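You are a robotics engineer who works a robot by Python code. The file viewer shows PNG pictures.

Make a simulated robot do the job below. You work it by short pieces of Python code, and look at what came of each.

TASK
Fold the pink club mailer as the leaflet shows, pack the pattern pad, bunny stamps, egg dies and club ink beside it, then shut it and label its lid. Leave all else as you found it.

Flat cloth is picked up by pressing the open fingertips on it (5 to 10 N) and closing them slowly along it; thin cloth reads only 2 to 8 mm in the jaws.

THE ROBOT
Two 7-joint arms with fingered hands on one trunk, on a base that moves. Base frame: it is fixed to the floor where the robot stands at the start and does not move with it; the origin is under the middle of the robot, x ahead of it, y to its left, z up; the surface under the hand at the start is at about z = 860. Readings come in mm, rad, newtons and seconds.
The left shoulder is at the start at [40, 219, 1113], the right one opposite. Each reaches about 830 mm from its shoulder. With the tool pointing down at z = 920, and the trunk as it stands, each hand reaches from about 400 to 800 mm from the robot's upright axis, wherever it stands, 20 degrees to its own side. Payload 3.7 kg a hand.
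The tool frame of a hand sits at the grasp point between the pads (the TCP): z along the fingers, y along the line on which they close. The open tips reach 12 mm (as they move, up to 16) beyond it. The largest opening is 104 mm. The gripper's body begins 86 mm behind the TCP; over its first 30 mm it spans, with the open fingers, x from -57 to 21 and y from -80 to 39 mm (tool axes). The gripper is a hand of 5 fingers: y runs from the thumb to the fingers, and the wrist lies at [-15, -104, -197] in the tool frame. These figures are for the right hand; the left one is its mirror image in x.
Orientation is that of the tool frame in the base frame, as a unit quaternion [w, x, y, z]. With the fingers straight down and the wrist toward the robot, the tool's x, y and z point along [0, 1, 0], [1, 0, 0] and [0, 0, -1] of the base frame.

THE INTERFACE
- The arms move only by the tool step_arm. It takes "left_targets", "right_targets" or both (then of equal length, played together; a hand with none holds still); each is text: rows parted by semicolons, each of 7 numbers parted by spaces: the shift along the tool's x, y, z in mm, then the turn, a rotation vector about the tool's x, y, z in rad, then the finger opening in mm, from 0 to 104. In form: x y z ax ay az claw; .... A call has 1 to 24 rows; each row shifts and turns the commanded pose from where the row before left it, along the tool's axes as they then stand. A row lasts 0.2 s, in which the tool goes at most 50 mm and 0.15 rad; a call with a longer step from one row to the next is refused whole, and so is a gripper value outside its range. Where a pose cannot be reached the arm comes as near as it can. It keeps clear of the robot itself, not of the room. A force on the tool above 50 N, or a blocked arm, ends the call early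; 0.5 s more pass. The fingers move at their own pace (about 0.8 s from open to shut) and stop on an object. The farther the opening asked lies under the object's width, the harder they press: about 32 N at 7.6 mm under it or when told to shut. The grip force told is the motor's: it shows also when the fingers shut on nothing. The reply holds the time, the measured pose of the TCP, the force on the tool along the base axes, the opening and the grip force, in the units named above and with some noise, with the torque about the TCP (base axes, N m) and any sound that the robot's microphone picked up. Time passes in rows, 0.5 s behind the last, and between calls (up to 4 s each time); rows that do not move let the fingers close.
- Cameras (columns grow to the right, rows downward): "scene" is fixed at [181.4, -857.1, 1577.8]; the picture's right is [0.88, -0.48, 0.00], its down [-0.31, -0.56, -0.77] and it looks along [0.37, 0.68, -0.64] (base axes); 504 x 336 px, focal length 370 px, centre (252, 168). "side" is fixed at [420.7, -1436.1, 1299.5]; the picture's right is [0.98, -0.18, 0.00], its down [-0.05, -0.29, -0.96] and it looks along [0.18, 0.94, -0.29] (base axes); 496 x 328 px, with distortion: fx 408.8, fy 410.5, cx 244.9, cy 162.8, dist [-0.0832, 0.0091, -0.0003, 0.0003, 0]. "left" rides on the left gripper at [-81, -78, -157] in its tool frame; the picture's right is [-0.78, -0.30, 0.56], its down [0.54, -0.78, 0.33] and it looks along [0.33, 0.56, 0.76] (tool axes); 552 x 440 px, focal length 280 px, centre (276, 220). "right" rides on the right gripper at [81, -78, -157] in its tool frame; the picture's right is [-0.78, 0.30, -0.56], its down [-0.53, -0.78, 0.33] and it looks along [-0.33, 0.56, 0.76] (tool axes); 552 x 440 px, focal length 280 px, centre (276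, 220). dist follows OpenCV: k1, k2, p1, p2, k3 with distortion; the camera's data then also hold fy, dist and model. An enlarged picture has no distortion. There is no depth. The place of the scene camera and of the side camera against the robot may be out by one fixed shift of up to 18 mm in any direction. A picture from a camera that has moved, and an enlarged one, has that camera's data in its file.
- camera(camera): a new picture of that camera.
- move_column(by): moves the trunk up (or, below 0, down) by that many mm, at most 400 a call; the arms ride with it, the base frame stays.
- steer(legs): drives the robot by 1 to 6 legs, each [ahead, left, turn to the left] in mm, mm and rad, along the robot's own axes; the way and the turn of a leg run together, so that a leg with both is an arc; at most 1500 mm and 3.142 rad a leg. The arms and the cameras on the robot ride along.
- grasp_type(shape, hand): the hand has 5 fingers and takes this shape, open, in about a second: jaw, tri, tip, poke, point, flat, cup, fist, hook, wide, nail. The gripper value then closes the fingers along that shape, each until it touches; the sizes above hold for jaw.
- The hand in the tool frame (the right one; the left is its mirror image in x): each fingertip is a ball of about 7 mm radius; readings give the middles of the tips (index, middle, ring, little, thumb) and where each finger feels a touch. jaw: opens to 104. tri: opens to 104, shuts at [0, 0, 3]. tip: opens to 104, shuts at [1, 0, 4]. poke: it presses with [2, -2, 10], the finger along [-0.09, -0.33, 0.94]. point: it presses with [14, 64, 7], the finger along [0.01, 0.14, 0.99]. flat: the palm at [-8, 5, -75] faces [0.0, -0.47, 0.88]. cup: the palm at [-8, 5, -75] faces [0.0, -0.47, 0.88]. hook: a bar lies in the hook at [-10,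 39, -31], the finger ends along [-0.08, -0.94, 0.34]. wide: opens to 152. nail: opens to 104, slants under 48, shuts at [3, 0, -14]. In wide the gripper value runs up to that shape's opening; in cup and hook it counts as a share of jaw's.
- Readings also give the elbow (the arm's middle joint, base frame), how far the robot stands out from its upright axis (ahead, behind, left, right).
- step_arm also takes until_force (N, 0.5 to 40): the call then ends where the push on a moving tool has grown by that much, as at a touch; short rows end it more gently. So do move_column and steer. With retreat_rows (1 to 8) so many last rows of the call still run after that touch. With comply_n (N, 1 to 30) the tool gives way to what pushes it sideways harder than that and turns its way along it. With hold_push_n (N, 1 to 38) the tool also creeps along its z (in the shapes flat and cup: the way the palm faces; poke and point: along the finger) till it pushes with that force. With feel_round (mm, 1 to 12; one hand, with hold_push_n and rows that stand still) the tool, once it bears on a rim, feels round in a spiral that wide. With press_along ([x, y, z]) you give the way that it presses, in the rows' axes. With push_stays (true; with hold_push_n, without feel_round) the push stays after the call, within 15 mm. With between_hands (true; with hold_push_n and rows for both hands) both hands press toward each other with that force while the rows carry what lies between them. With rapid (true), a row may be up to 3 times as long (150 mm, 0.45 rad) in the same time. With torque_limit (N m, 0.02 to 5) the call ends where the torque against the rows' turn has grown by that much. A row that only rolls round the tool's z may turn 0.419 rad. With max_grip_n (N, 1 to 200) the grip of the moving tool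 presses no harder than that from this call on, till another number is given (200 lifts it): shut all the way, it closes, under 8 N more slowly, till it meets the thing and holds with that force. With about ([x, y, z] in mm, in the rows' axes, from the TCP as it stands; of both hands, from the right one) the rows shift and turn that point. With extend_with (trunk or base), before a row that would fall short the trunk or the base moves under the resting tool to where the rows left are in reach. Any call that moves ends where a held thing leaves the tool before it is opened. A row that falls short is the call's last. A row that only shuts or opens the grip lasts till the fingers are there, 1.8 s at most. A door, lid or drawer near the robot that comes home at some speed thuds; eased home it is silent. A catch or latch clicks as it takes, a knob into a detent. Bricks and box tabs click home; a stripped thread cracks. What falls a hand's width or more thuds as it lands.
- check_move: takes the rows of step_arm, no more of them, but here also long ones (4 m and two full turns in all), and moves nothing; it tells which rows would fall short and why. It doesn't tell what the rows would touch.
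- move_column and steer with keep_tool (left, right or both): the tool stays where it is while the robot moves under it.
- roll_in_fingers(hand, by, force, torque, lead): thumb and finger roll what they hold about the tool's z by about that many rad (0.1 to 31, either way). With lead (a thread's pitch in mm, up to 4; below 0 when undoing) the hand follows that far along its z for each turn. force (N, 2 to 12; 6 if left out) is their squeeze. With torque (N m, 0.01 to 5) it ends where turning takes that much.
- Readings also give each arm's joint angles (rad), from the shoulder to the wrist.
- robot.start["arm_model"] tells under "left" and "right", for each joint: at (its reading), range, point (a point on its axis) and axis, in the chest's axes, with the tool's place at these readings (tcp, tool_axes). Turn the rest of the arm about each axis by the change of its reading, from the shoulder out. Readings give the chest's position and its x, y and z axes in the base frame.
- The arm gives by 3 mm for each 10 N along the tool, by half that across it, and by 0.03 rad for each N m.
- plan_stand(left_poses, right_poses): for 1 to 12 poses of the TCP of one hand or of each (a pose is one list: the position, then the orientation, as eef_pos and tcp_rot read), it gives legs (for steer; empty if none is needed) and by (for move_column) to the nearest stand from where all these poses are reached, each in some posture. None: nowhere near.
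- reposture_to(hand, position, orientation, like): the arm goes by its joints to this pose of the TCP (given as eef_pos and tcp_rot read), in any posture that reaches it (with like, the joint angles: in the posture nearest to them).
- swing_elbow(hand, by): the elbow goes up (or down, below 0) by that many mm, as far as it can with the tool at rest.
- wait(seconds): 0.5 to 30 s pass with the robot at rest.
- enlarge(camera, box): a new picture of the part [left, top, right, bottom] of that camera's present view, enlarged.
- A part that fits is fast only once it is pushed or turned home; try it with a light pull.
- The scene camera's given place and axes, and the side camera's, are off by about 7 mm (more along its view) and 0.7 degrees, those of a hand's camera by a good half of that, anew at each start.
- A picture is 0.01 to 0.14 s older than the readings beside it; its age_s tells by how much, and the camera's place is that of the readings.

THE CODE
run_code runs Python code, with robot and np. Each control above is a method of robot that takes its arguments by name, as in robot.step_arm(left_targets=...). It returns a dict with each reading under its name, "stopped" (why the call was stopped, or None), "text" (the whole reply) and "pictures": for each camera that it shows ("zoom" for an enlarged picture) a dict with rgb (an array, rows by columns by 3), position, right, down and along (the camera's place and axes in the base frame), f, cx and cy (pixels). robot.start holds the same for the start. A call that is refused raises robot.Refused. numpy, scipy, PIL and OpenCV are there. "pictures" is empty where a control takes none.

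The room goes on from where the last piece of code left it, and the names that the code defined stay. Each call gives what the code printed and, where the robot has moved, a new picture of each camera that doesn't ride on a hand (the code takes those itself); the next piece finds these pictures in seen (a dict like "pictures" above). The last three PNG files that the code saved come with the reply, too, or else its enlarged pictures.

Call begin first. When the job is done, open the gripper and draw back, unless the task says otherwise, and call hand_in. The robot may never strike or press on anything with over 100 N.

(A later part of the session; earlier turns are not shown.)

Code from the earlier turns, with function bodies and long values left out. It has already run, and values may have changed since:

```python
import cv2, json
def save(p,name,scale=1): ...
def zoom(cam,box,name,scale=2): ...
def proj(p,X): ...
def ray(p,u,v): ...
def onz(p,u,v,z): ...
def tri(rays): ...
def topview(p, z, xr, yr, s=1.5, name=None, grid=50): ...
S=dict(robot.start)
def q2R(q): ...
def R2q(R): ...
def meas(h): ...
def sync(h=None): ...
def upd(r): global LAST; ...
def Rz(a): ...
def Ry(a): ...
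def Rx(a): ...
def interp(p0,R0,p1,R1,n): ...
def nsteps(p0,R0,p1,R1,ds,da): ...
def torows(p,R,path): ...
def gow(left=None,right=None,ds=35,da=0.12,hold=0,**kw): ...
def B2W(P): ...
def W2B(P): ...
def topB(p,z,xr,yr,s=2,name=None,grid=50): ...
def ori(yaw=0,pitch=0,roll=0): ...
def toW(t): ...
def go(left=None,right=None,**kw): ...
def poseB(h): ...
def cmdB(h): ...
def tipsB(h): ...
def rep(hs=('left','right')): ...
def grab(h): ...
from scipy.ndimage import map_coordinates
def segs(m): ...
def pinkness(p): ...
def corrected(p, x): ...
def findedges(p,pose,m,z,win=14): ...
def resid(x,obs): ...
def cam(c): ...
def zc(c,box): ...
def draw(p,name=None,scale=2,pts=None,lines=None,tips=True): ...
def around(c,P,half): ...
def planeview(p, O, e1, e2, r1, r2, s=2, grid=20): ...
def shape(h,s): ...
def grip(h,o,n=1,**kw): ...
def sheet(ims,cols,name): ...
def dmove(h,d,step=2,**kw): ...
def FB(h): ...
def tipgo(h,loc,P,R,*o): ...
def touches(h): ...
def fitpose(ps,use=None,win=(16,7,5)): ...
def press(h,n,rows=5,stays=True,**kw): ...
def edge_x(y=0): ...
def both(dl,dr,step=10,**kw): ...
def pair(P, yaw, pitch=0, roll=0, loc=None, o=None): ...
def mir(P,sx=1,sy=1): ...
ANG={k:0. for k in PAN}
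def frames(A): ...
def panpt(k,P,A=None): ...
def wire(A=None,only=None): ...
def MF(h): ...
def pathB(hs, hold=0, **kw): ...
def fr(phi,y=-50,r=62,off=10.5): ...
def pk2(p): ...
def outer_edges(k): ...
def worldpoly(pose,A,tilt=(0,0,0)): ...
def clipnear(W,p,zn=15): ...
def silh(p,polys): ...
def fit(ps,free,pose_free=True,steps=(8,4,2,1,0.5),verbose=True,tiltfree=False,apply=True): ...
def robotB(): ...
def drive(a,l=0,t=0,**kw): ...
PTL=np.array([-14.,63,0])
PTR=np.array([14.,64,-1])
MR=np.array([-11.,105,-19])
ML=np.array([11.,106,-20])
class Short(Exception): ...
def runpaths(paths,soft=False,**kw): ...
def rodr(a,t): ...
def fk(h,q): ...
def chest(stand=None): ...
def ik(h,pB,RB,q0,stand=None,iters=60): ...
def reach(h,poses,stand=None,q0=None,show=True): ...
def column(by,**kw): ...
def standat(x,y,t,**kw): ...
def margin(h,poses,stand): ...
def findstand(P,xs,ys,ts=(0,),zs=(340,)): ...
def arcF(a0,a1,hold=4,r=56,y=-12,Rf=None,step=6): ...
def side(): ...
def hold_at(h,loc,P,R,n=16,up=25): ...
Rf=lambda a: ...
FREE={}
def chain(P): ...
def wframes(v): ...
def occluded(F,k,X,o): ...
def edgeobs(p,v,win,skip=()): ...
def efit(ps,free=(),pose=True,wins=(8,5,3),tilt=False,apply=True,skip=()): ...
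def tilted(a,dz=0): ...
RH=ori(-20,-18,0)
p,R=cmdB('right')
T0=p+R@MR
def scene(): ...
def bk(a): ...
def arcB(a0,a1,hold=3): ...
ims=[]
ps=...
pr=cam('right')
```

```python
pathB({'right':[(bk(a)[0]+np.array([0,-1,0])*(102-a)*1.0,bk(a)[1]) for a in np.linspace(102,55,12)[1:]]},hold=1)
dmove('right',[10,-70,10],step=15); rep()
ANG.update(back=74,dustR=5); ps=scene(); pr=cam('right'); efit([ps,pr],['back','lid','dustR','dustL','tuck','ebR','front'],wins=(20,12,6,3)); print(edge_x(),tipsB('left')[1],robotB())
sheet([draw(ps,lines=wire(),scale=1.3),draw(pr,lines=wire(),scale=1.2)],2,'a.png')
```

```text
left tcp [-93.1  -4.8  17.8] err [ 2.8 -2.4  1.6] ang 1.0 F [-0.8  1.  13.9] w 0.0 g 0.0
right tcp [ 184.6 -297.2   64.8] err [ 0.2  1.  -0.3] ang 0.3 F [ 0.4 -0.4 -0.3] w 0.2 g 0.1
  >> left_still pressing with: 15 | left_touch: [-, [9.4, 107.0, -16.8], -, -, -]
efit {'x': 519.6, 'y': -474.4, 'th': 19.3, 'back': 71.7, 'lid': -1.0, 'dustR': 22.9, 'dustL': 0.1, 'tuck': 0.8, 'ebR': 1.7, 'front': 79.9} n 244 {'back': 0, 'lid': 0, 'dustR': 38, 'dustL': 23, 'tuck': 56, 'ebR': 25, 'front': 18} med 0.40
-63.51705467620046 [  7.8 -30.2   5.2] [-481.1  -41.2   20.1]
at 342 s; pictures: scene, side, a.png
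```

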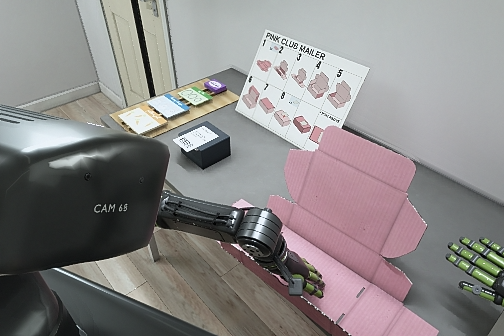

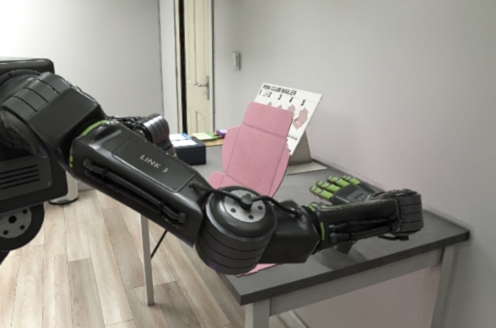

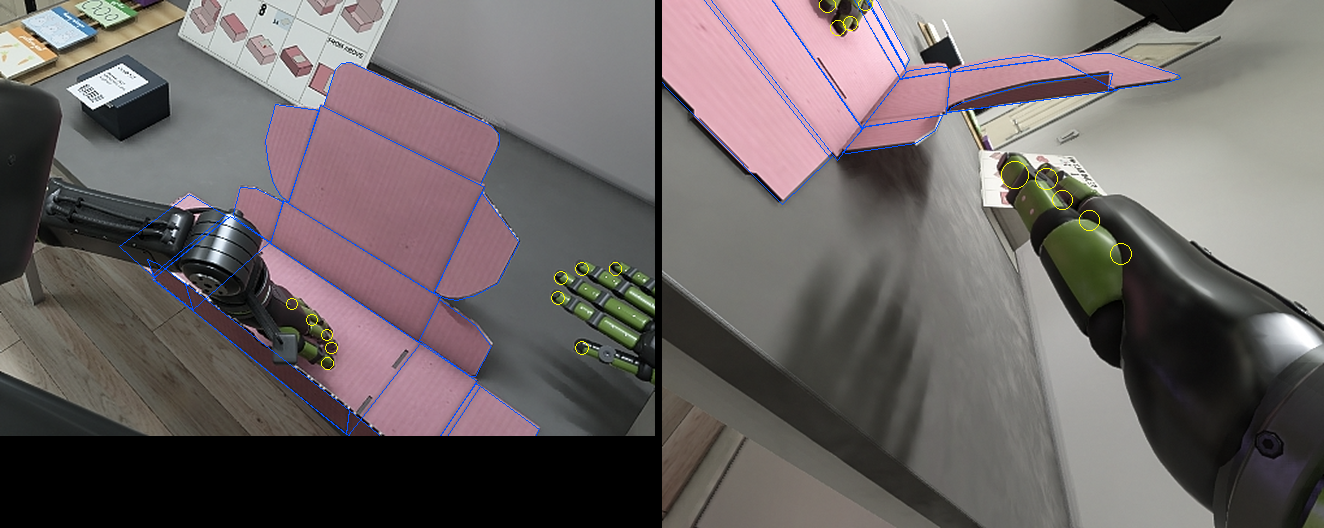

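```python
shape('right','point')
def bk2(a,y=-85,r=58,off=10):
    c,s=np.cos(np.radians(a)),np.sin(np.radians(a)); P=[79+r*c+off*s,y,1.5+r*s-off*c]
    return tipgo('right',PTR,P,Ry(np.interp(a,[60,75,100,130],[20,16,0,-15]))@ori(98,12,0))
W=[bk2(62,-215),bk2(62),bk2(90),bk2(128)]
print(reach('right',W))
```

```text
right BAD 0.09 [1.27, 0.75, -1.59, 0.27, 2.51, -1.77, -1.73] elbow [ -80. -346.  263.] wrist [ 197. -410.  188.]
   right OK  [1.28, 0.48, -1.58, 0.13, 2.53, -1.73, -1.62] elbow [ -63. -261.  254.] wrist [ 220. -285.  178.]
   right OK  [1.32, 0.92, -1.59, 1.04, 2.46, -1.23, -1.48] elbow [ -98. -394.  285.] wrist [ 163. -285.  209.]
   right OK  [1.31, 1.2, -1.61, 1.59, 2.27, -0.78, -1.5] elbow [-150. -463.  301.] wrist [  69. -285.  220.]
False
at 342 s; pictures: scene, side
```

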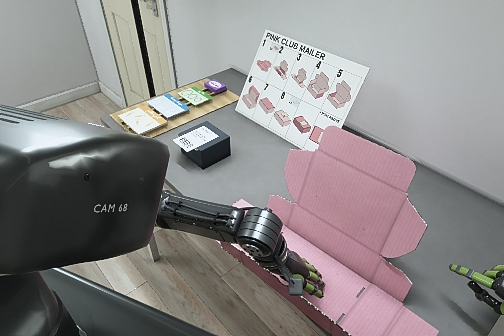

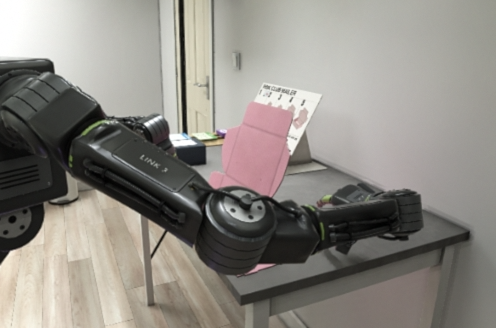

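```python
sync('left'); dmove('left',[0,0,110],step=20); shape('left','jaw')
go(left=([-110,20,130],ori(0,0,0)))
standat(-440,-45,21)
pl=cam('left'); ps=scene(); efit([ps,pl],['back','lid','dustR','dustL','tuck','ebR','front','efL','efR','ebL'],wins=(12,6,3))
W=[bk2(62,-215),bk2(62),bk2(90),bk2(128)]; HL=([-81,-45,12],ori(0,4,0))
print(reach('right',W),reach('left',[HL]))
```

```text
robot [-437.   -45.1   20.8]
efit {'x': 517.8, 'y': -474.9, 'th': 19.2, 'back': 69.8, 'lid': 0.7, 'dustR': 22.9, 'dustL': 1.3, 'tuck': -1.1, 'ebR': 1.7, 'front': 80.1, 'efL': -0.9, 'efR': 1.4, 'ebL': -1.1} n 253 {'back': 0, 'lid': 0, 'dustR': 25, 'dustL': 37, 'tuck': 39, 'ebR': 26, 'front': 15, 'efL': 12, 'efR': 3, 'ebL': 10} med 0.24
   right OK  [0.96, 0.88, -0.8, 0.63, 2.01, -1.81, -1.52] elbow [ -67. -394.  229.] wrist [ 221. -414.  177.]
   right OK  [0.93, 0.77, -0.81, 0.89, 2.0, -1.58, -1.25] elbow [ -60. -363.  208.] wrist [ 221. -284.  177.]
   right OK  [0.77, 0.96, -0.75, 1.34, 1.98, -1.34, -1.2] elbow [ -95. -423.  212.] wrist [ 163. -284.  209.]
   right OK  [0.52, 1.2, -0.68, 1.8, 1.87, -0.92, -1.24] elbow [-146. -484.  239.] wrist [  69. -285.  220.]
   left OK  [1.12, 0.03, -1.72, 1.97, 0.38, -1.62, 1.57] elbow [-207.  263.  201.] wrist [-199.  -30.  202.]
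True True
at 348 s; pictures: scene, side, 380_zoom.png
```

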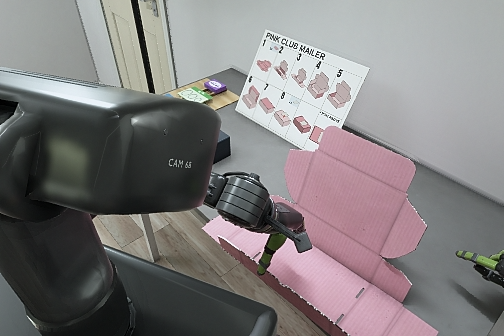

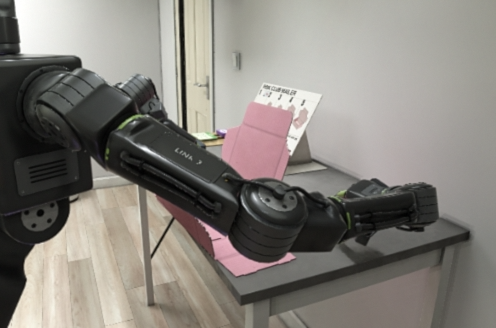

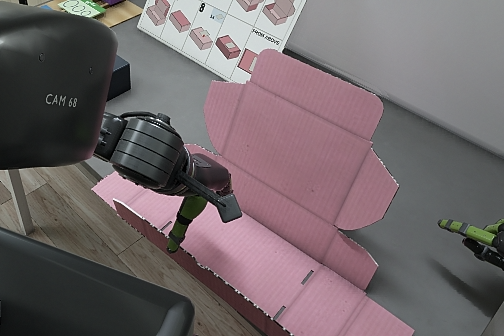

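```python
go(left=([-81,-45,120],ori(0,4,0))); go(left=([-81,-45,16],ori(0,4,0)),ds=20,hold=1); press('left',16); rep('left'); print(tipsB('left'))
go(right=bk2(60,-225)); go(right=bk2(60,-85),ds=15,hold=2); rep('right')
def arcB2(a0,a1,hold=3):
    n=max(1,int(np.ceil(abs(a1-a0)/5))); return pathB({'right':[bk2(a) for a in np.linspace(a0,a1,n+1)[1:]]},hold=hold)
for a0,a1 in ((60,90),(90,110),(110,123)):
    arcB2(a0,a1); print(a1,MF('right'),LAST.get('right_touch'),MF('left'))
    ANG['back']=a1; ps=scene(); pr=cam('right'); efit([ps,pr],['back','lid','tuck'],wins=(20,12,6,3))
sheet([draw(ps,lines=wire(),scale=1.3),draw(pr,lines=wire(),scale=1.2)],2,'a.png')
```

```text
left tcp [-78.4 -46.1   7.3] err [0. 0. 0.] ang 0.0 F [-5.  -0.6 15. ] w 96.5 g 0.0
  >> left_mean force: [-2.17, -0.74, 8.73] | left_still pressing with: 16 | left_touch: [-, [11.4, 62.1, 11.4], -, -, -] | right_mean force: [-0.11, -0.03, -0.1]
[[ -20.4  -53.6   10. ]
 [ -19.3  -34.8   10.7]
 [ -19.3  -18.1   13.6]
 [ -25.1   -2.7   32.4]
 [-136.6  -45.6    0.1]]
right tcp [ 132.5 -145.1   24.2] err [-0.4 -0.2 -1.4] ang 0.1 F [-0.3  0.1  1. ] w 96.1 g 0.0
  >> left_mean force: [-5.56, -0.82, 15.63] | left_still pressing with: 16 | left_touch: [-, [10.1, 62.4, 11.4], -, -, -] | right_mean force: [-0.07, -0.09, 0.24]
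90 [ 1.7  0.3 -0.1] [[19.3, 61.6, 1.5], None, None, None, None] [-5.2  1.1 15.2]
efit {'x': 517.5, 'y': -474.7, 'th': 19.1, 'back': 86.5, 'lid': -0.2, 'tuck': 0.7} n 237 {'back': 0, 'lid': 0, 'tuck': 32} med 0.52
110 [2.6 0.5 0.6] [[18.8, 66.9, 4.3], None, None, None, None] [-5.6  1.1 16.4]
efit {'x': 518.0, 'y': -474.9, 'th': 19.2, 'back': 106.8, 'lid': -0.5, 'tuck': 1.0} n 177 {'back': 0, 'lid': 0, 'tuck': 33} med 0.44
123 [ 3.2 -0.2  0.8] [[18.6, 68.0, 4.6], None, None, None, None] [-6.5  1.5 16.6]
efit {'x': 518.5, 'y': -474.9, 'th': 19.2, 'back': 122.9, 'lid': -3.4, 'tuck': 2.8} n 116 {'back': 0, 'lid': 0, 'tuck': 5} med 0.71
at 369 s; pictures: scene, side, a.png
```

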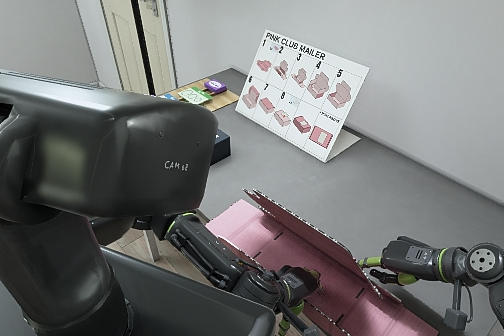

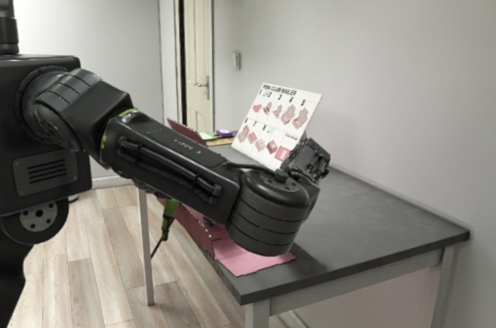

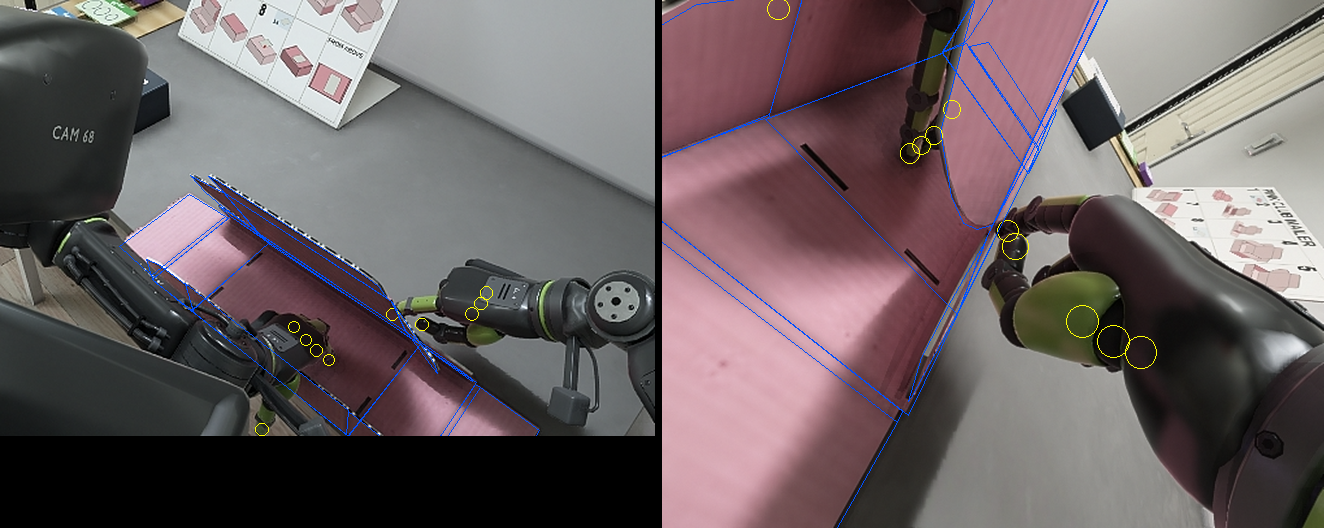

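```python
arcB2(123,131.5); print(MF('right'),LAST.get('right_touch'),MF('left'))
arcB2(131.5,75); ANG.update(back=89,lid=0,tuck=0); ps=scene(); pr=cam('right'); efit([ps,pr],['back','lid','tuck','dustR','front'],wins=(12,6,3))
draw(ps,'a.png',lines=wire(),scale=1.3)
```

```text
[ 2.9 -0.8  1.2] [[18.6, 67.8, 5.0], None, None, None, None] [-5.8  1.  16.8]
efit {'x': 517.1, 'y': -475.0, 'th': 19.2, 'back': 94.9, 'lid': -0.1, 'tuck': 5.2, 'dustR': 23.3, 'front': 80.8} n 214 {'back': 0, 'lid': 0, 'tuck': 13, 'dustR': 24, 'front': 14} med 0.53
at 375 s; pictures: scene, side, a.png
```

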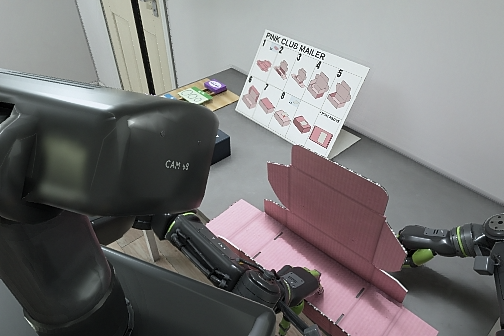

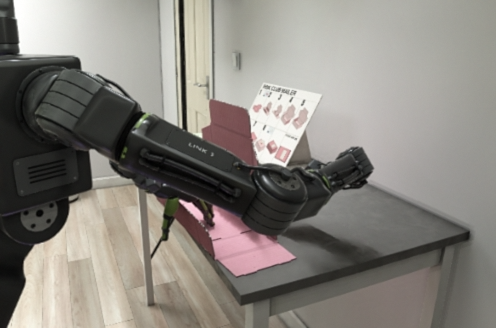

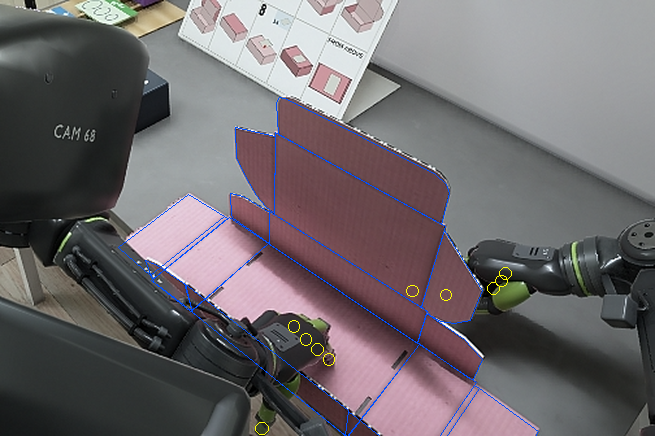

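```python
ANG['tuck']=1
go(right=bk2(72,-235),ds=20); go(right=tipgo('right',PTR,[60,-260,150],ori(70,12,0)))
sync('left'); dmove('left',[0,0,115],step=20); shape('left','point')
RL=Ry(4)@ori(-75,0,0); Rp=ori(20,25,0)
PL=[tipgo('left',PTL,[-8,25,110],RL),tipgo('left',PTL,[-8,25,10],RL)]
PR=[tipgo('right',PTR,[-115,-25,55],Rp),tipgo('right',PTR,[-115,-25,110],Rp),tipgo('right',PTR,[-50,-25,55],ori(20,5,0)),tipgo('right',PTR,[120,-50,110],Rp),tipgo('right',PTR,[100,-155,170],Rp)]
findstand({'left':PL,'right':PR},(-500,-540,-580),(-60,0,60),(-20,-10,0),(335,))
```

```text
[(np.float64(0.48), -580, -60, -10, 335), (np.float64(0.43), -580, 60, -20, 335), (np.float64(0.42), -580, 0, -20, 335), (np.float64(0.41), -540, -60, -20, 335), (np.float64(0.37), -580, 0, -10, 335), (np.float64(0.35), -540, 0, -20, 335)]
at 385 s; pictures: scene, side
```

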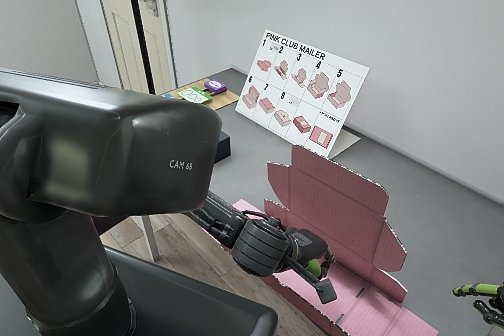

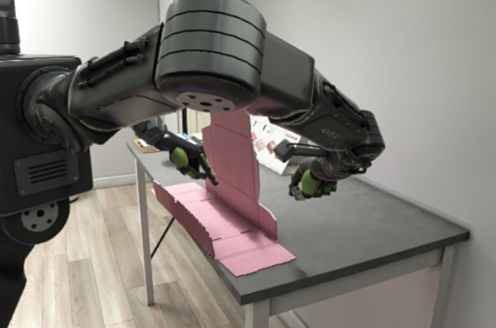

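```python
standat(-575,-30,-13)
go(left=tipgo('left',PTL,[-60,110,130],ori(-50,0,0)),right=tipgo('right',PTR,[-110,-200,130],ori(30,15,0)))
pl=cam('left'); ps=scene(); efit([ps,pl],['back','lid','tuck','dustR','front','dustL'],wins=(8,5,3))
go(left=tipgo('left',PTL,[-5,25,110],RL)); go(left=tipgo('left',PTL,[-5,25,11],RL),ds=20,hold=1); press('left',16); rep('left')
go(right=tipgo('right',PTR,[-125,-25,110],Rp)); go(right=tipgo('right',PTR,fr(65,-22,56,10),Rp),ds=15)
def arcF2(a0,a1,hold=3):
    n=max(1,int(np.ceil(abs(a1-a0)/5))); return pathB({'right':[tipgo('right',PTR,fr(a,-22,56,10),ori(20,np.interp(a,[80,130],[25,8]),0)) for a in np.linspace(a0,a1,n+1)[1:]]},hold=hold)
arcF2(65,122); print(MF('right'),LAST.get('right_touch'),LAST.get('left_touch'))
ANG['front']=120; efit([scene()],['front'],wins=(12,6,3))
arcF2(122,68); ANG['front']=85; ps=scene(); pl=cam('left'); efit([ps,pl],['front','back'],wins=(12,6,3)); draw(ps,'a.png',lines=wire(),scale=1.3)
```

```text
robot [-577.5  -28.9  -12.6]
efit {'x': 519.8, 'y': -473.4, 'th': 19.4, 'back': 96.3, 'lid': -1.3, 'tuck': 1.4, 'dustR': 22.2, 'front': 79.9, 'dustL': 0.6} n 325 {'back': 0, 'lid': 0, 'tuck': 42, 'dustR': 26, 'front': 42, 'dustL': 29} med 0.87
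left tcp [-5.5 88.1  5.2] err [0. 0. 0.] ang 0.0 F [-2.2  4.9 15. ] w 0.0 g 0.1
  >> left_mean force: [-2.23, 2.98, 10.04] | left_still pressing with: 16 | left_touch: [[-12.4, 68.2, 3.9], -, -, -, -] | right_mean force: [-0.17, -0.08, -0.22]
[-2.6  0.  -0. ] [[11.1, 67.3, 6.3], None, None, None, None] [[-10.8, 68.8, 5.4], None, None, None, None]
efit {'x': 520.5, 'y': -474.2, 'th': 19.4, 'front': 119.4} n 144 {'front': 10} med 0.63
efit {'x': 519.4, 'y': -474.2, 'th': 19.3, 'front': 91.0, 'back': 95.6} n 246 {'front': 37, 'back': 0} med 0.26
at 406 s; pictures: scene, side, a.png
```

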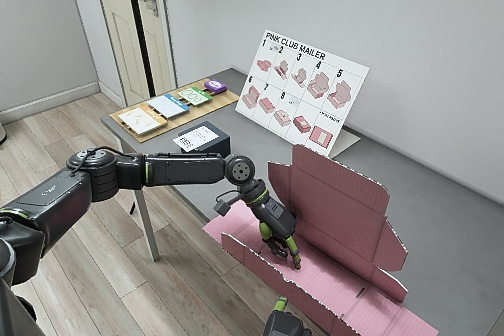

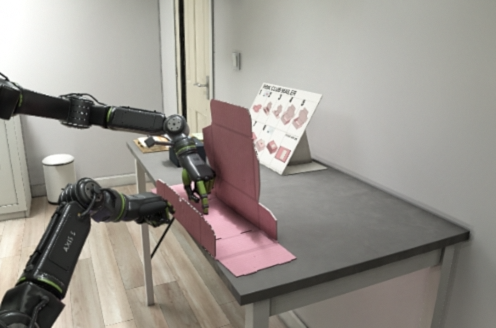

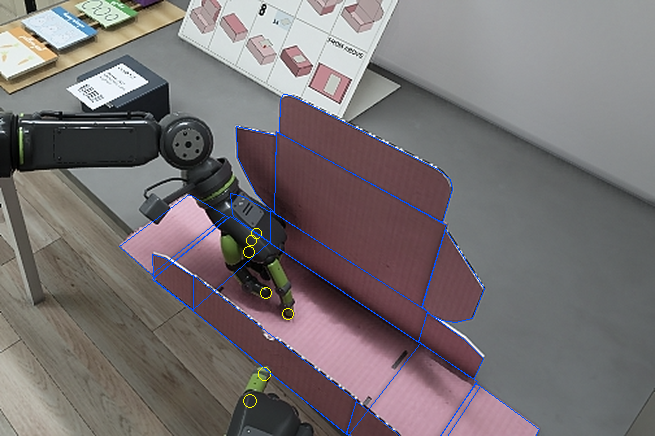

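```python
go(right=tipgo('right',PTR,[-130,-65,125],Rp),ds=20); go(right=tipgo('right',PTR,[40,-65,122],Rp))
def bk3(a,y=-65,r=122):
    c,s=np.cos(np.radians(a)),np.sin(np.radians(a)); return tipgo('right',PTR,[79+r*c-10*s,y,1.5+r*s+10*c],Rp)
def arcB3(a0,a1,hold=3):
    n=max(1,int(np.ceil(abs(a1-a0)/3))); return pathB({'right':[bk3(a) for a in np.linspace(a0,a1,n+1)[1:]]},hold=hold)
for tgt in (74,):
    arcB3(103,tgt); print(MF('right'),LAST.get('right_touch'))
    ANG.update(back=tgt+3,lid=-6); efit([scene()],['back','lid'],wins=(16,10,5,3))
    arcB3(tgt,103); ANG.update(back=92,lid=0); efit([scene()],['back','lid','tuck','dustR'],wins=(16,10,5,3))
ps=scene(); draw(ps,'a.png',lines=wire(),scale=1)
```

```text
[-0.2 -0.2  0.4] [[9.8, 68.9, 4.7], None, None, None, None]
efit {'x': 519.0, 'y': -474.4, 'th': 19.2, 'back': 73.5, 'lid': -1.5} n 164 {'back': 0, 'lid': 0} med 0.22
efit {'x': 519.1, 'y': -474.3, 'th': 19.2, 'back': 81.3, 'lid': -0.6, 'tuck': -0.2, 'dustR': 22.1} n 164 {'back': 0, 'lid': 0, 'tuck': 33, 'dustR': 22} med 0.22
at 415 s; pictures: scene, side, a.png
```

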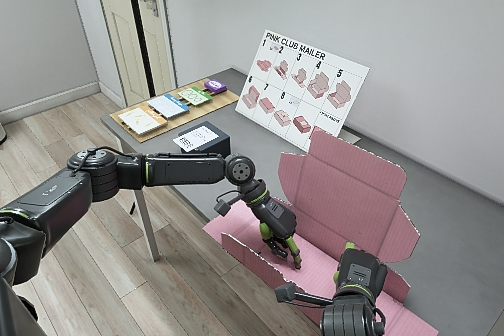

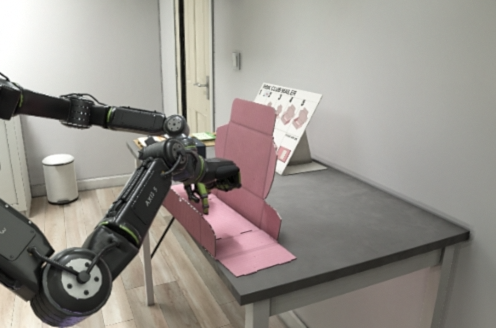

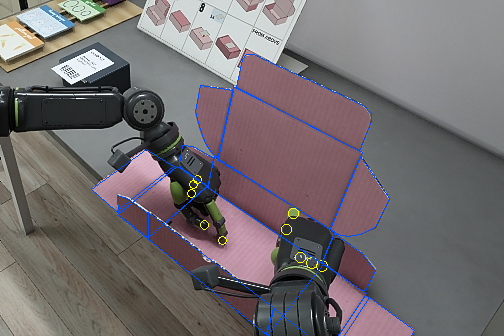

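```python
def relift(h,up=12):
    sync(h); dmove(h,[0,0,up],step=8)
go(right=tipgo('right',PTR,[-40,-130,200],ori(20,10,0))); shape('right','jaw'); grip('right',44)
relift('left',100); standat(-510,-40,-2)
def pangrasp(k,P,axes,A=None):
    R,t=frames(A or ANG)[k]; return (R@np.array(P,float)+t,R@np.array(axes,float).T)
AXD=[[0,1,0],[0,0,-1],[-1,0,0]]
G=lambda A,up=0: pangrasp('dustR',[262+up,-136,1.5],AXD,A)
print(reach('right',[G(ANG,60),G(ANG),G(dict(ANG,dustR=-25)),G(dict(ANG,dustR=-5,back=104))]),reach('left',[tipgo('left',PTL,[-15,35,11],RL)]))
```

```text
robot [-506.4  -36.4   -1.8]
   right OK  [1.65, 0.17, -1.26, 1.06, 0.98, -1.74, 1.1] elbow [-160. -305.  365.] wrist [  39. -109.  454.]
   right OK  [1.54, 0.22, -1.3, 1.19, 0.94, -1.7, 1.19] elbow [-162. -322.  330.] wrist [  29. -109.  395.]
   right OK  [1.48, 0.32, -1.18, 1.08, 1.26, -1.35, 0.26] elbow [-170. -353.  315.] wrist [  63. -191.  389.]
   right OK  [1.38, 0.59, -1.3, 1.94, 0.66, -1.44, 1.15] elbow [-208. -429.  288.] wrist [-108. -160.  348.]
   left OK  [1.11, 0.82, -1.29, 1.57, 1.69, -1.02, -0.67] elbow [-242.  390.  236.] wrist [-17. 204. 209.]
True True
at 427 s; pictures: scene, side
```

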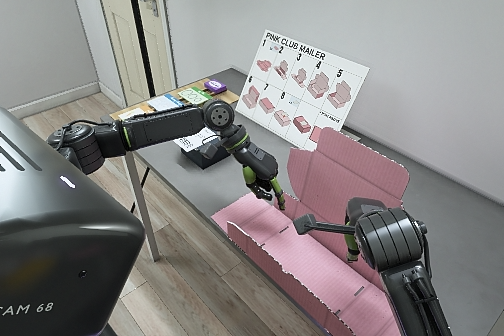

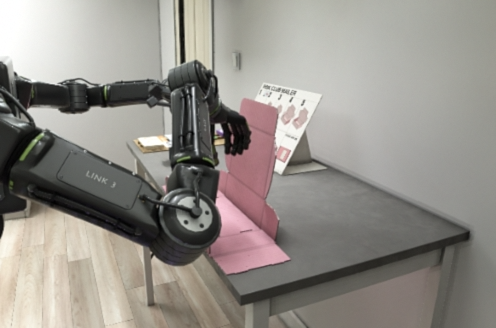

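```python
rep(); print(tipsB('left')[0])
go(left=tipgo('left',PTL,[-70,120,130],ori(-45,0,0)))
ps=scene(); pl=cam('left')
fit([ps],[],steps=(8,4,2)); efit([ps,pl],['back','lid','tuck','dustR','front','dustL','ebL','ebR','efL'],wins=(12,8,5,3)); print(edge_x(200),edge_x(0),edge_x(-200))
sheet([draw(ps,lines=wire(),scale=1.3),draw(pl,lines=wire(),scale=1.2)],2,'a.png')
```

```text
left tcp [ 34.6 177.8  96.3] err [0. 0. 0.] ang 0.0 F [-0.1 -0.8  0.5] w 0.0 g 0.0
right tcp [ -5.2 -82.8 188.2] err [0. 0. 0.] ang 0.0 F [ 0.8  0.9 -0.1] w 43.6 g 0.1
[ 49.2 115.9  95. ]
fit {'x': 527.1, 'y': -464.3, 'th': 13.2} cost 2249
efit {'x': 530.1, 'y': -462.1, 'th': 13.6, 'back': 81.4, 'lid': -1.4, 'tuck': 2.2, 'dustR': 20.8, 'front': 90.5, 'dustL': 1.3, 'ebL': 1.3, 'ebR': 0.9, 'efL': -0.5} n 286 {'back': 0, 'lid': 0, 'tuck': 41, 'dustR': 6, 'front': 41, 'dustL': 34, 'ebL': 13, 'ebR': 13, 'efL': 29} med 0.46
-75.75871443609864 -76.31681840875633 -76.87492238141402
at 429 s; pictures: scene, side, a.png
```

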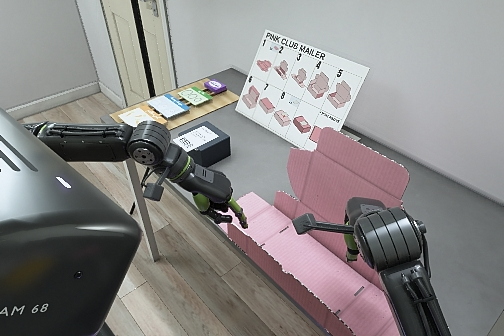

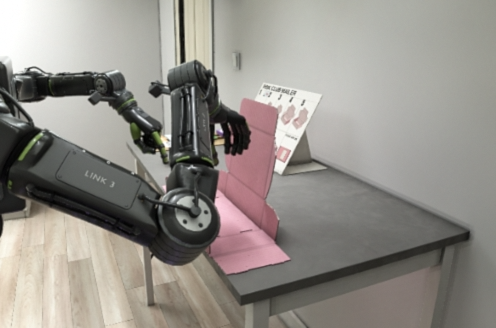

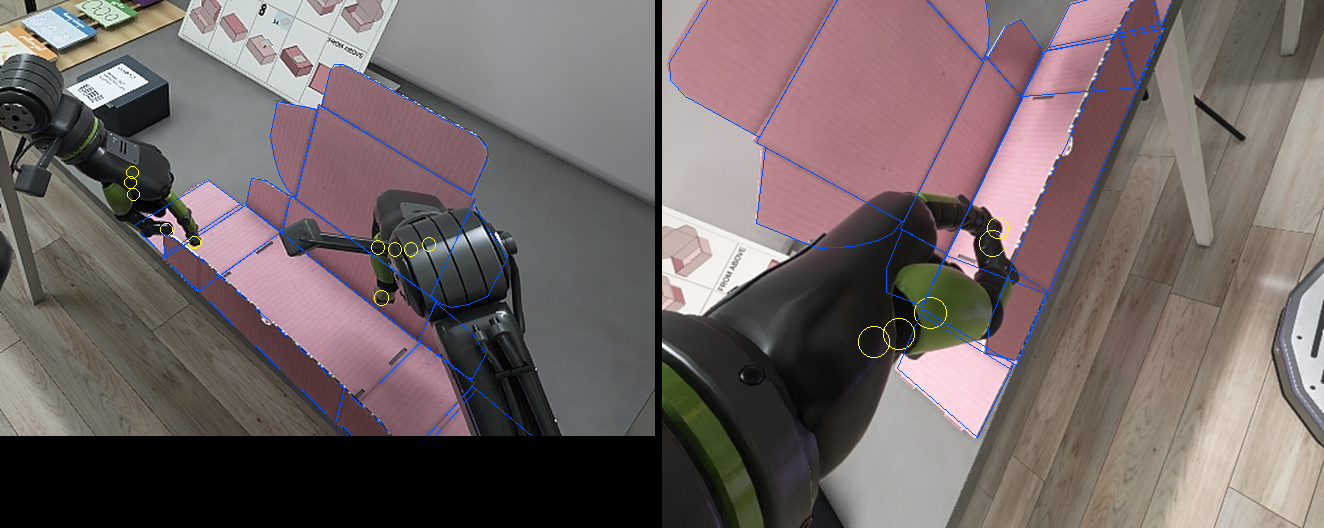

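```python
ANG.update(ebL=0,ebR=0,efL=0,dustR=22,tuck=0,lid=-0.6,dustL=0.5)
RL=ori(-72,0,0)
go(left=tipgo('left',PTL,[-12,35,115],RL)); go(left=tipgo('left',PTL,[-12,35,11],RL),ds=20,hold=1); press('left',15)
go(right=([-10,-140,265],ori(-15,0,0))); go(right=G(ANG,62)); go(right=G(ANG),ds=12,hold=1); rep()
grip('right',0,3,max_grip_n=12); rep('right')
ps=scene(); pr=cam('right'); sheet([draw(ps,lines=wire(),scale=1.3),draw(pr,lines=wire(),scale=1.2)],2,'a.png')
```

```text
left tcp [-17.8  97.8   5.2] err [-1.4 -0.9  0.6] ang 0.5 F [-1.8  1.  15.7] w 0.1 g 0.0
right tcp [  97.1 -133.2  185. ] err [-0.6  0.9  1.2] ang 0.3 F [-0.1  0.2 -1. ] w 43.6 g 0.0
  >> left_still pressing with: 15 | left_touch: [[-16.4, 67.0, 5.4], -, -, -, -]
right tcp [  97.2 -133.2  185.3] err [-0.5  0.9  1.5] ang 0.2 F [-0.5 -0.5 -0.3] w 0.1 g 12.1
  >> left_mean force: [-1.63, 0.67, 15.09] | left_still pressing with: 15 | left_touch: [[-16.4, 66.5, 5.2], -, -, -, -] | right_mean force: [-0.03, -0.06, 0.01] | right_touch: [[6.3, -1.4, 3.7], [-11.1, -3.2, 3.8], [-28.1, -2.7, 0.3], -, [0.5, -5.0, 3.5]]
at 443 s; pictures: scene, side, a.png
```

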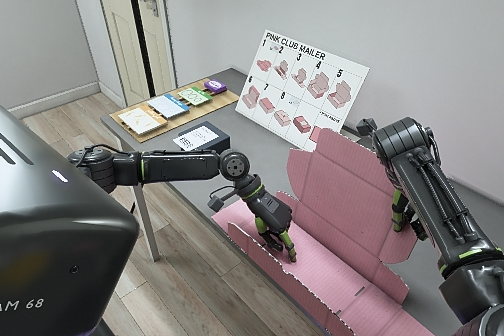

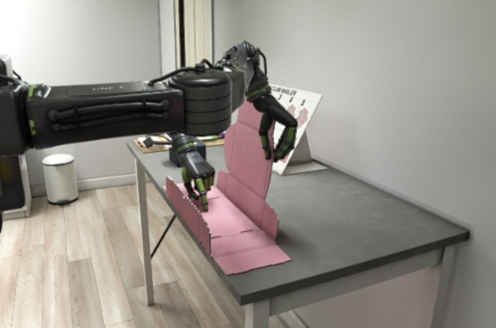

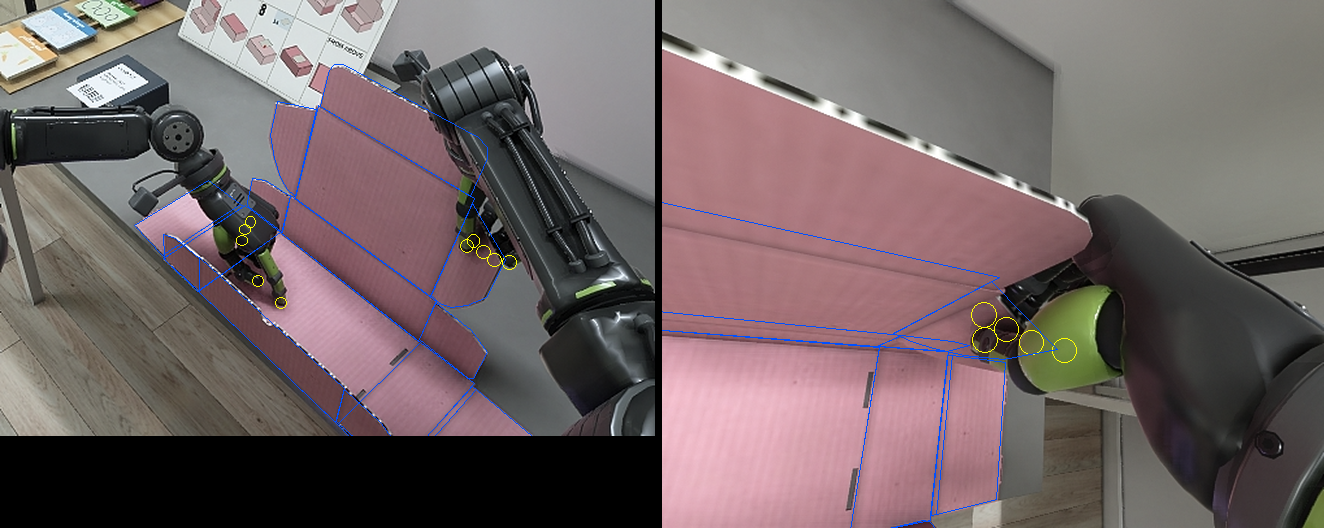

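```python
def lerpA(A,Bq,n): return [{k:A[k]+(Bq[k]-A[k])*i/n for k in A} for i in range(1,n+1)]
A0=dict(ANG); A1=dict(A0,dustR=-24,back=84); A2=dict(A1,dustR=-10,back=103,lid=2); A3=dict(A2,dustR=-8,back=90,lid=0)
pathB({'right':[G(a) for a in lerpA(A0,A1,9)]},hold=2); rep('right')
pathB({'right':[G(a) for a in lerpA(A1,A2,8)]},hold=2); rep('right')
pathB({'right':[G(a) for a in lerpA(A2,A3,5)]},hold=1); grip('right',44,2); go(right=G(A3,70),ds=15)
go(right=([-20,-190,250],ori(10,0,0)))
ANG.update(A3); ps=scene(); pr=cam('right'); efit([ps,pr],['back','lid','tuck','dustR','front'],wins=(16,10,5,3)); draw(ps,'a.png',lines=wire(),scale=1.3)
```

```text
right tcp [ 108.8 -134.   183.6] err [-1.  -0.2  1.4] ang 0.6 F [-0.2  2.6  1.5] w 0.1 g 12.2
  >> left_mean force: [-1.54, 0.07, 15.26] | left_still pressing with: 15 | left_touch: [[-15.7, 66.1, 5.3], -, -, -, -] | right_mean force: [-0.48, 2.53, 1.63] | right_touch: [[5.3, 0.5, 5.2], [-9.3, -4.7, 2.3], -, -, [-1.3, -3.4, 2.9]]
right tcp [  36.9 -134.1  182. ] err [-1.6  1.5  2. ] ang 0.4 F [0.2 4.6 2.3] w 0.1 g 11.9
  >> left_mean force: [-0.27, -0.33, 13.6] | left_still pressing with: 15 | left_touch: [[-17.4, 66.6, 4.0], -, -, -, -] | right_mean force: [-1.29, 3.86, 2.77] | right_touch: [[5.9, 0.0, 4.4], [-10.1, -2.5, 2.9], [-25.2, -6.3, -0.1], -, [-0.6, -4.6, 2.6]]
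efit {'x': 530.2, 'y': -463.3, 'th': 13.3, 'back': 89.5, 'lid': -0.4, 'tuck': 0.4, 'dustR': 1.1, 'front': 90.8} n 270 {'back': 0, 'lid': 0, 'tuck': 42, 'dustR': 27, 'front': 22} med 0.30
at 455 s; pictures: scene, side, a.png
```

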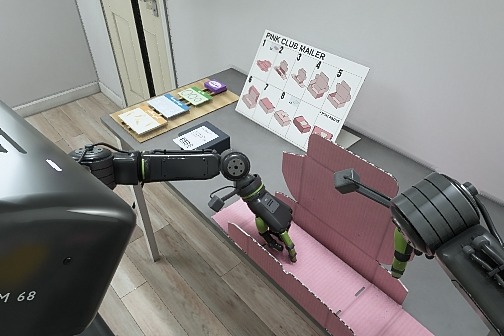

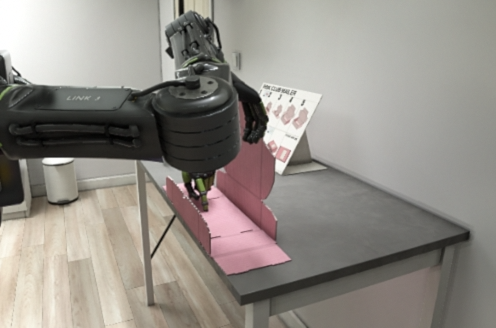

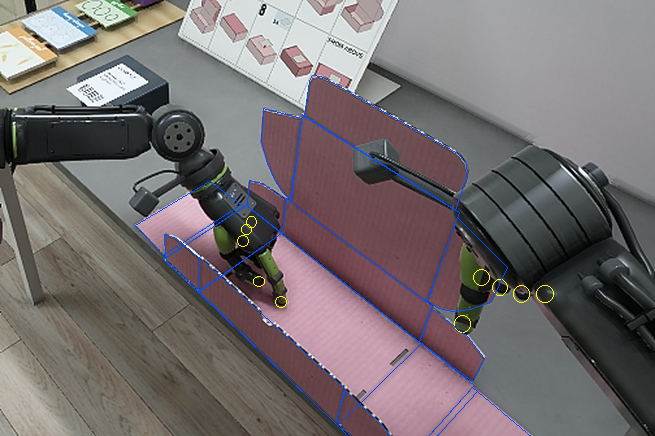

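```python
SG={'left':1,'right':-1}; PT={'left':PTL,'right':PTR}; SN={'left':'L','right':'R'}
def earF(h,e,z=40,r=56):
    s=SG[h]; c,sn=np.cos(np.radians(e)),np.sin(np.radians(e))
    P=[-79+r*sn-9.5*c, s*(118+r*c+9.5*sn), z]
    return tipgo(h,PT[h],P,ori(-s*np.interp(e,[0,40,130],[22,30,72]),20,0))
def arc(h,f,a0,a1,step=6,hold=3,**kw):
    n=max(1,int(np.ceil(abs(a1-a0)/step))); return pathB({h:[f(a) for a in np.linspace(a0,a1,n+1)[1:]]},hold=hold,**kw)
shape('right','point')
print(reach('right',[earF('right',-15,110),earF('right',-15),earF('right',60),earF('right',125)]))
go(right=earF('right',-15,120)); go(right=earF('right',-15),ds=20)
f=lambda e: earF('right',e)
for a0,a1 in ((-15,45),(45,90),(90,118)):
    arc('right',f,a0,a1); print(a1,MF('right'),LAST.get('right_touch'))
ANG['efR']=115; pr=cam('right'); pl=cam('left'); efit([pr,pl],['efR','front'],wins=(12,8,5,3),pose=False); i1=draw(pr,lines=wire(),scale=1.2)
arc('right',f,118,60); ANG['efR']=90; pr=cam('right'); pl=cam('left'); efit([pr,pl],['efR','front'],wins=(20,12,8,5,3),pose=False)
sheet([i1,draw(pr,lines=wire(),scale=1.2)],2,'a.png')
```

```text
right BAD 0.22 [0.81, 1.07, -1.36, 2.47, 0.1, -1.15, 1.27] elbow [-314. -574.  234.] wrist [-259. -287.  220.]
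   right OK  [0.62, 1.04, -1.45, 2.46, -0.25, -1.15, 1.37] elbow [-335. -570.  203.] wrist [-301. -281.  167.]
   right OK  [0.91, 1.08, -1.49, 2.16, 0.16, -0.58, 1.08] elbow [-308. -577.  247.] wrist [-191. -320.  167.]
   right OK  [1.68, 0.73, -2.36, 1.76, 0.82, 0.18, 0.62] elbow [-200. -500.  360.] wrist [ -79. -315.  167.]
False
STOPPED: None ['right hand out of reach, approached as far as the arm can: row 4 (row 4: joint 4 at its end (1 is at the shoulder); short by 8.0 mm and 0.017 rad)']
Traceback (most recent call last):
  File "code65", line 11, in <module>
    go(right=earF('right',-15,120)); go(right=earF('right',-15),ds=20)
    ~~^^^^^^^^^^^^^^^^^^^^^^^^^^^^^
  File "code8", line 6, in go
    def go(left=None,right=None,**kw): return gow(toW(left),toW(right),**kw)
                                              ~~~^^^^^^^^^^^^^^^^^^^^^^^^^^^
  File "code5", line 55, in gow
    return runpaths(paths,**kw)
  File "code34", line 6, in runpaths
    if r.get('bad') and not soft and not ('as much as was asked' in str(r['stopped'])): raise Short(str(r['stopped']))
                                                                                        ^^^^^^^^^^^^^^^^^^^^^^^^^^^^^^
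Short: None
at 458 s; pictures: scene, side
```

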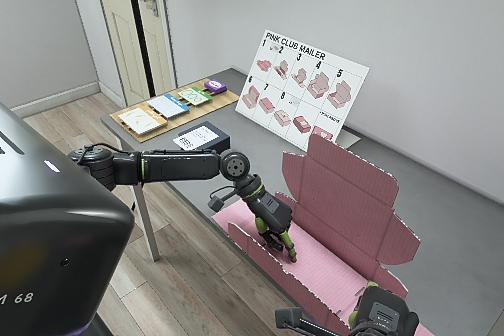

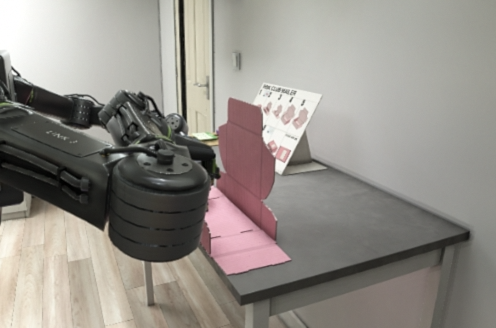

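```python
def earF(h,e,z=38,r=56):
    s=SG[h]; c,sn=np.cos(np.radians(e)),np.sin(np.radians(e))
    P=[-79+r*sn-9.5*c, s*(118+r*c+9.5*sn), z]
    return tipgo(h,PT[h],P,ori(-s*np.interp(e,[0,40,130],[22,30,66]),2,0))
def must(h,W):
    if not reach(h,W,show=False): reach(h,W); raise Short('model says unreachable')
must('right',[earF('right',-12,100),earF('right',-12),earF('right',60),earF('right',125)])
go(right=earF('right',-12,100)); go(right=earF('right',-12),ds=20)
f=lambda e: earF('right',e)
for a0,a1 in ((-12,45),(45,90),(90,118)):
    arc('right',f,a0,a1); print(a1,MF('right'),LAST.get('right_touch'))
ANG['efR']=115; pr=cam('right'); pl=cam('left'); efit([pr,pl],['efR','front'],wins=(12,8,5,3),pose=False); i1=draw(pr,lines=wire(),scale=1.2)
arc('right',f,118,60); ANG['efR']=90; pr=cam('right'); pl=cam('left'); efit([pr,pl],['efR','front'],wins=(20,12,8,5,3),pose=False)
sheet([i1,draw(pr,lines=wire(),scale=1.2)],2,'a.png')
```

```text
right BAD 0.06 [1.13, 0.96, -1.35, 2.47, 0.71, -1.41, 1.18] elbow [-263. -552.  267.] wrist [-235. -261.  291.]
   right OK  [0.96, 0.97, -1.47, 2.45, 0.41, -1.31, 1.23] elbow [-282. -555.  238.] wrist [-251. -263.  228.]
   right OK  [1.12, 0.97, -1.48, 2.14, 0.76, -0.93, 0.75] elbow [-267. -554.  265.] wrist [-155. -285.  228.]
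   right OK  [1.28, 0.8, -1.59, 1.83, 1.32, -0.73, 0.0] elbow [-221. -515.  281.] wrist [ -78. -264.  228.]
Traceback (most recent call last):
  File "code66", line 8, in <module>
    must('right',[earF('right',-12,100),earF('right',-12),earF('right',60),earF('right',125)])
    ~~~~^^^^^^^^^^^^^^^^^^^^^^^^^^^^^^^^^^^^^^^^^^^^^^^^^^^^^^^^^^^^^^^^^^^^^^^^^^^^^^^^^^^^^^
  File "code66", line 7, in must
    if not reach(h,W,show=False): reach(h,W); raise Short('model says unreachable')
                                              ^^^^^^^^^^^^^^^^^^^^^^^^^^^^^^^^^^^^^
Short: model says unreachable
at 458 s; pictures: none, as the robot has not moved
```

```python
print(tipsB('right')[0])
W=[tipgo('right',PTR,[-60,-290,130],ori(30,2,0)),tipgo('right',PTR,[-75,-290,38],ori(30,2,0)),tipgo('right',PTR,[-100,-235,38],ori(30,2,0)),earF('right',-10)]
must('right',W)
for t in W: go(right=t,ds=25)
f=lambda e: earF('right',e)
for a0,a1 in ((-10,45),(45,90),(90,118)):
    arc('right',f,a0,a1); print(a1,MF('right'),LAST.get('right_touch'))
ANG['efR']=115; pr=cam('right'); pl=cam('left'); efit([pr,pl],['efR','front'],wins=(12,8,5,3),pose=False); i1=draw(pr,lines=wire(),scale=1.2)
arc('right',f,118,60); ANG['efR']=90; pr=cam('right'); pl=cam('left'); efit([pr,pl],['efR','front'],wins=(20,12,8,5,3),pose=False)
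sheet([i1,draw(pr,lines=wire(),scale=1.2)],2,'a.png')
```

```text
[ -50.1 -165.5  167.3]
45 [-1.1 -0.7 -0.4] [[15.2, 69.1, -0.2], None, None, None, None]
90 [-0.3 -0.6 -0.1] [[19.0, 68.8, -2.8], None, None, None, None]
118 [-0.1 -0.9 -0. ] [[18.4, 69.3, -3.5], None, None, None, None]
efit {'efR': 100.4, 'front': 90.6} n 132 {'efR': 6, 'front': 26} med 1.24
efit {'efR': 70.0, 'front': 89.9} n 137 {'efR': 10, 'front': 23} med 1.05
at 475 s; pictures: scene, side, a.png
```

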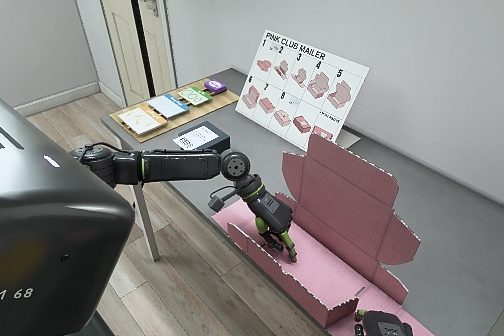

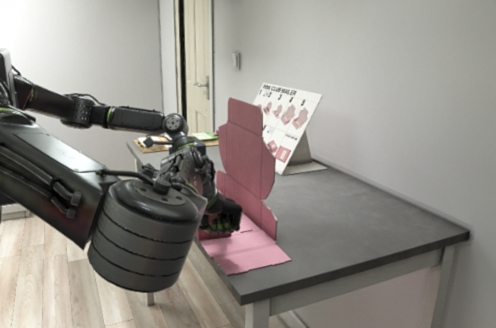

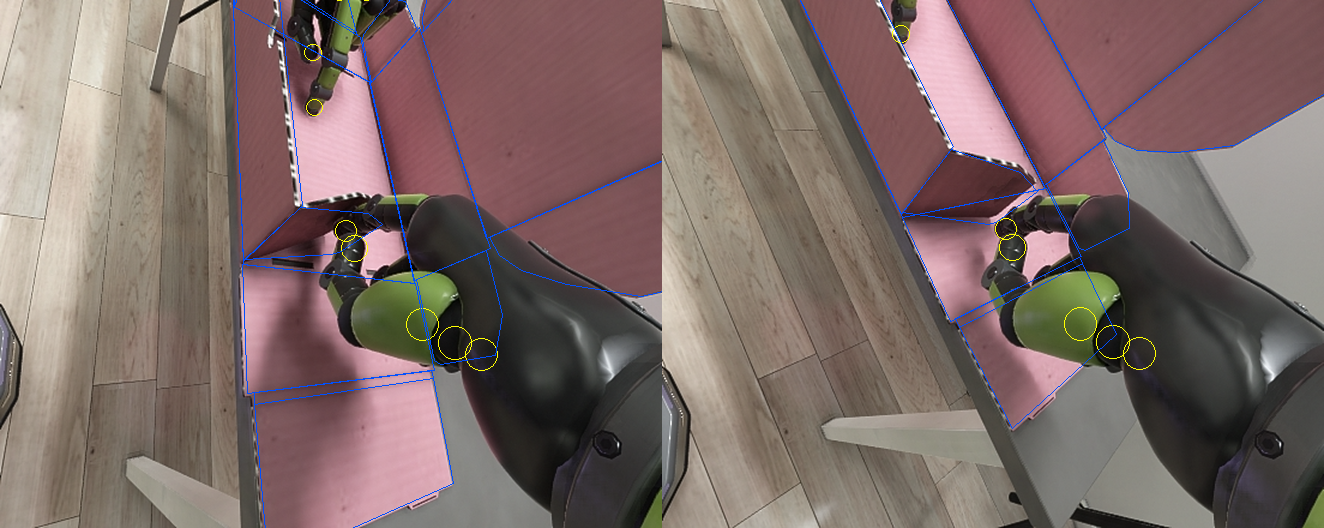

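```python
def whiteness(p):
    a=np.array(p['rgb']).astype(np.float32); pk=(a[...,0]+a[...,2])/2-a[...,1]; g=a[...,1]
    w=g-2*np.clip(pk,0,None); return cv2.GaussianBlur(w,(0,0),0.8)-cv2.medianBlur(np.clip(w+60,0,255).astype(np.uint8),11).astype(np.float32)+60
def scan(ps,k,lo,hi,edges=None,apply=True,also=None):
    Ws=[np.abs(whiteness(p)) for p in ps]; res=[]
    kk=also or k
    L=np.array([[*(a+(b-a)*s),1.5] for a,b in (edges or FREE[kk]) for s in np.linspace(0,1,max(2,int(np.linalg.norm(b-a)/2)))])
    for e in np.arange(lo,hi,1.):
        X=B2W(panpt(kk,L,dict(ANG,**{k:e}))); sc=0
        for p,Wm in zip(ps,Ws):
            uv=proj(p,X); sc+=np.minimum(map_coordinates(Wm,[uv[:,1]-.5,uv[:,0]-.5],order=1),60).mean()
        res.append((sc,e))
    res.sort(reverse=True); print('scan',k,[(e,round(float(s),1)) for s,e in res[:4]],'median %.1f'%res[len(res)//2][0])
    if apply: ANG[k]=float(res[0][1])
def eartop(k): return FREE[k][3:5]
ANG['front']=90.7
ps=scene(); scan([pr],'efR',50,130,eartop('efR')); scan([ps],'efR',50,130,eartop('efR'))
sheet([draw(ps,lines=wire(),scale=1.3),draw(pr,lines=wire(),scale=1.2)],2,'a.png')
```

```text
scan efR [(np.float64(76.0), 28.9), (np.float64(77.0), 27.4), (np.float64(75.0), 27.0), (np.float64(78.0), 26.4)] median 3.4
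scan efR [(np.float64(75.0), 35.3), (np.float64(76.0), 34.9), (np.float64(77.0), 31.8), (np.float64(74.0), 31.5)] median 6.4
at 475 s; pictures: a.png
```

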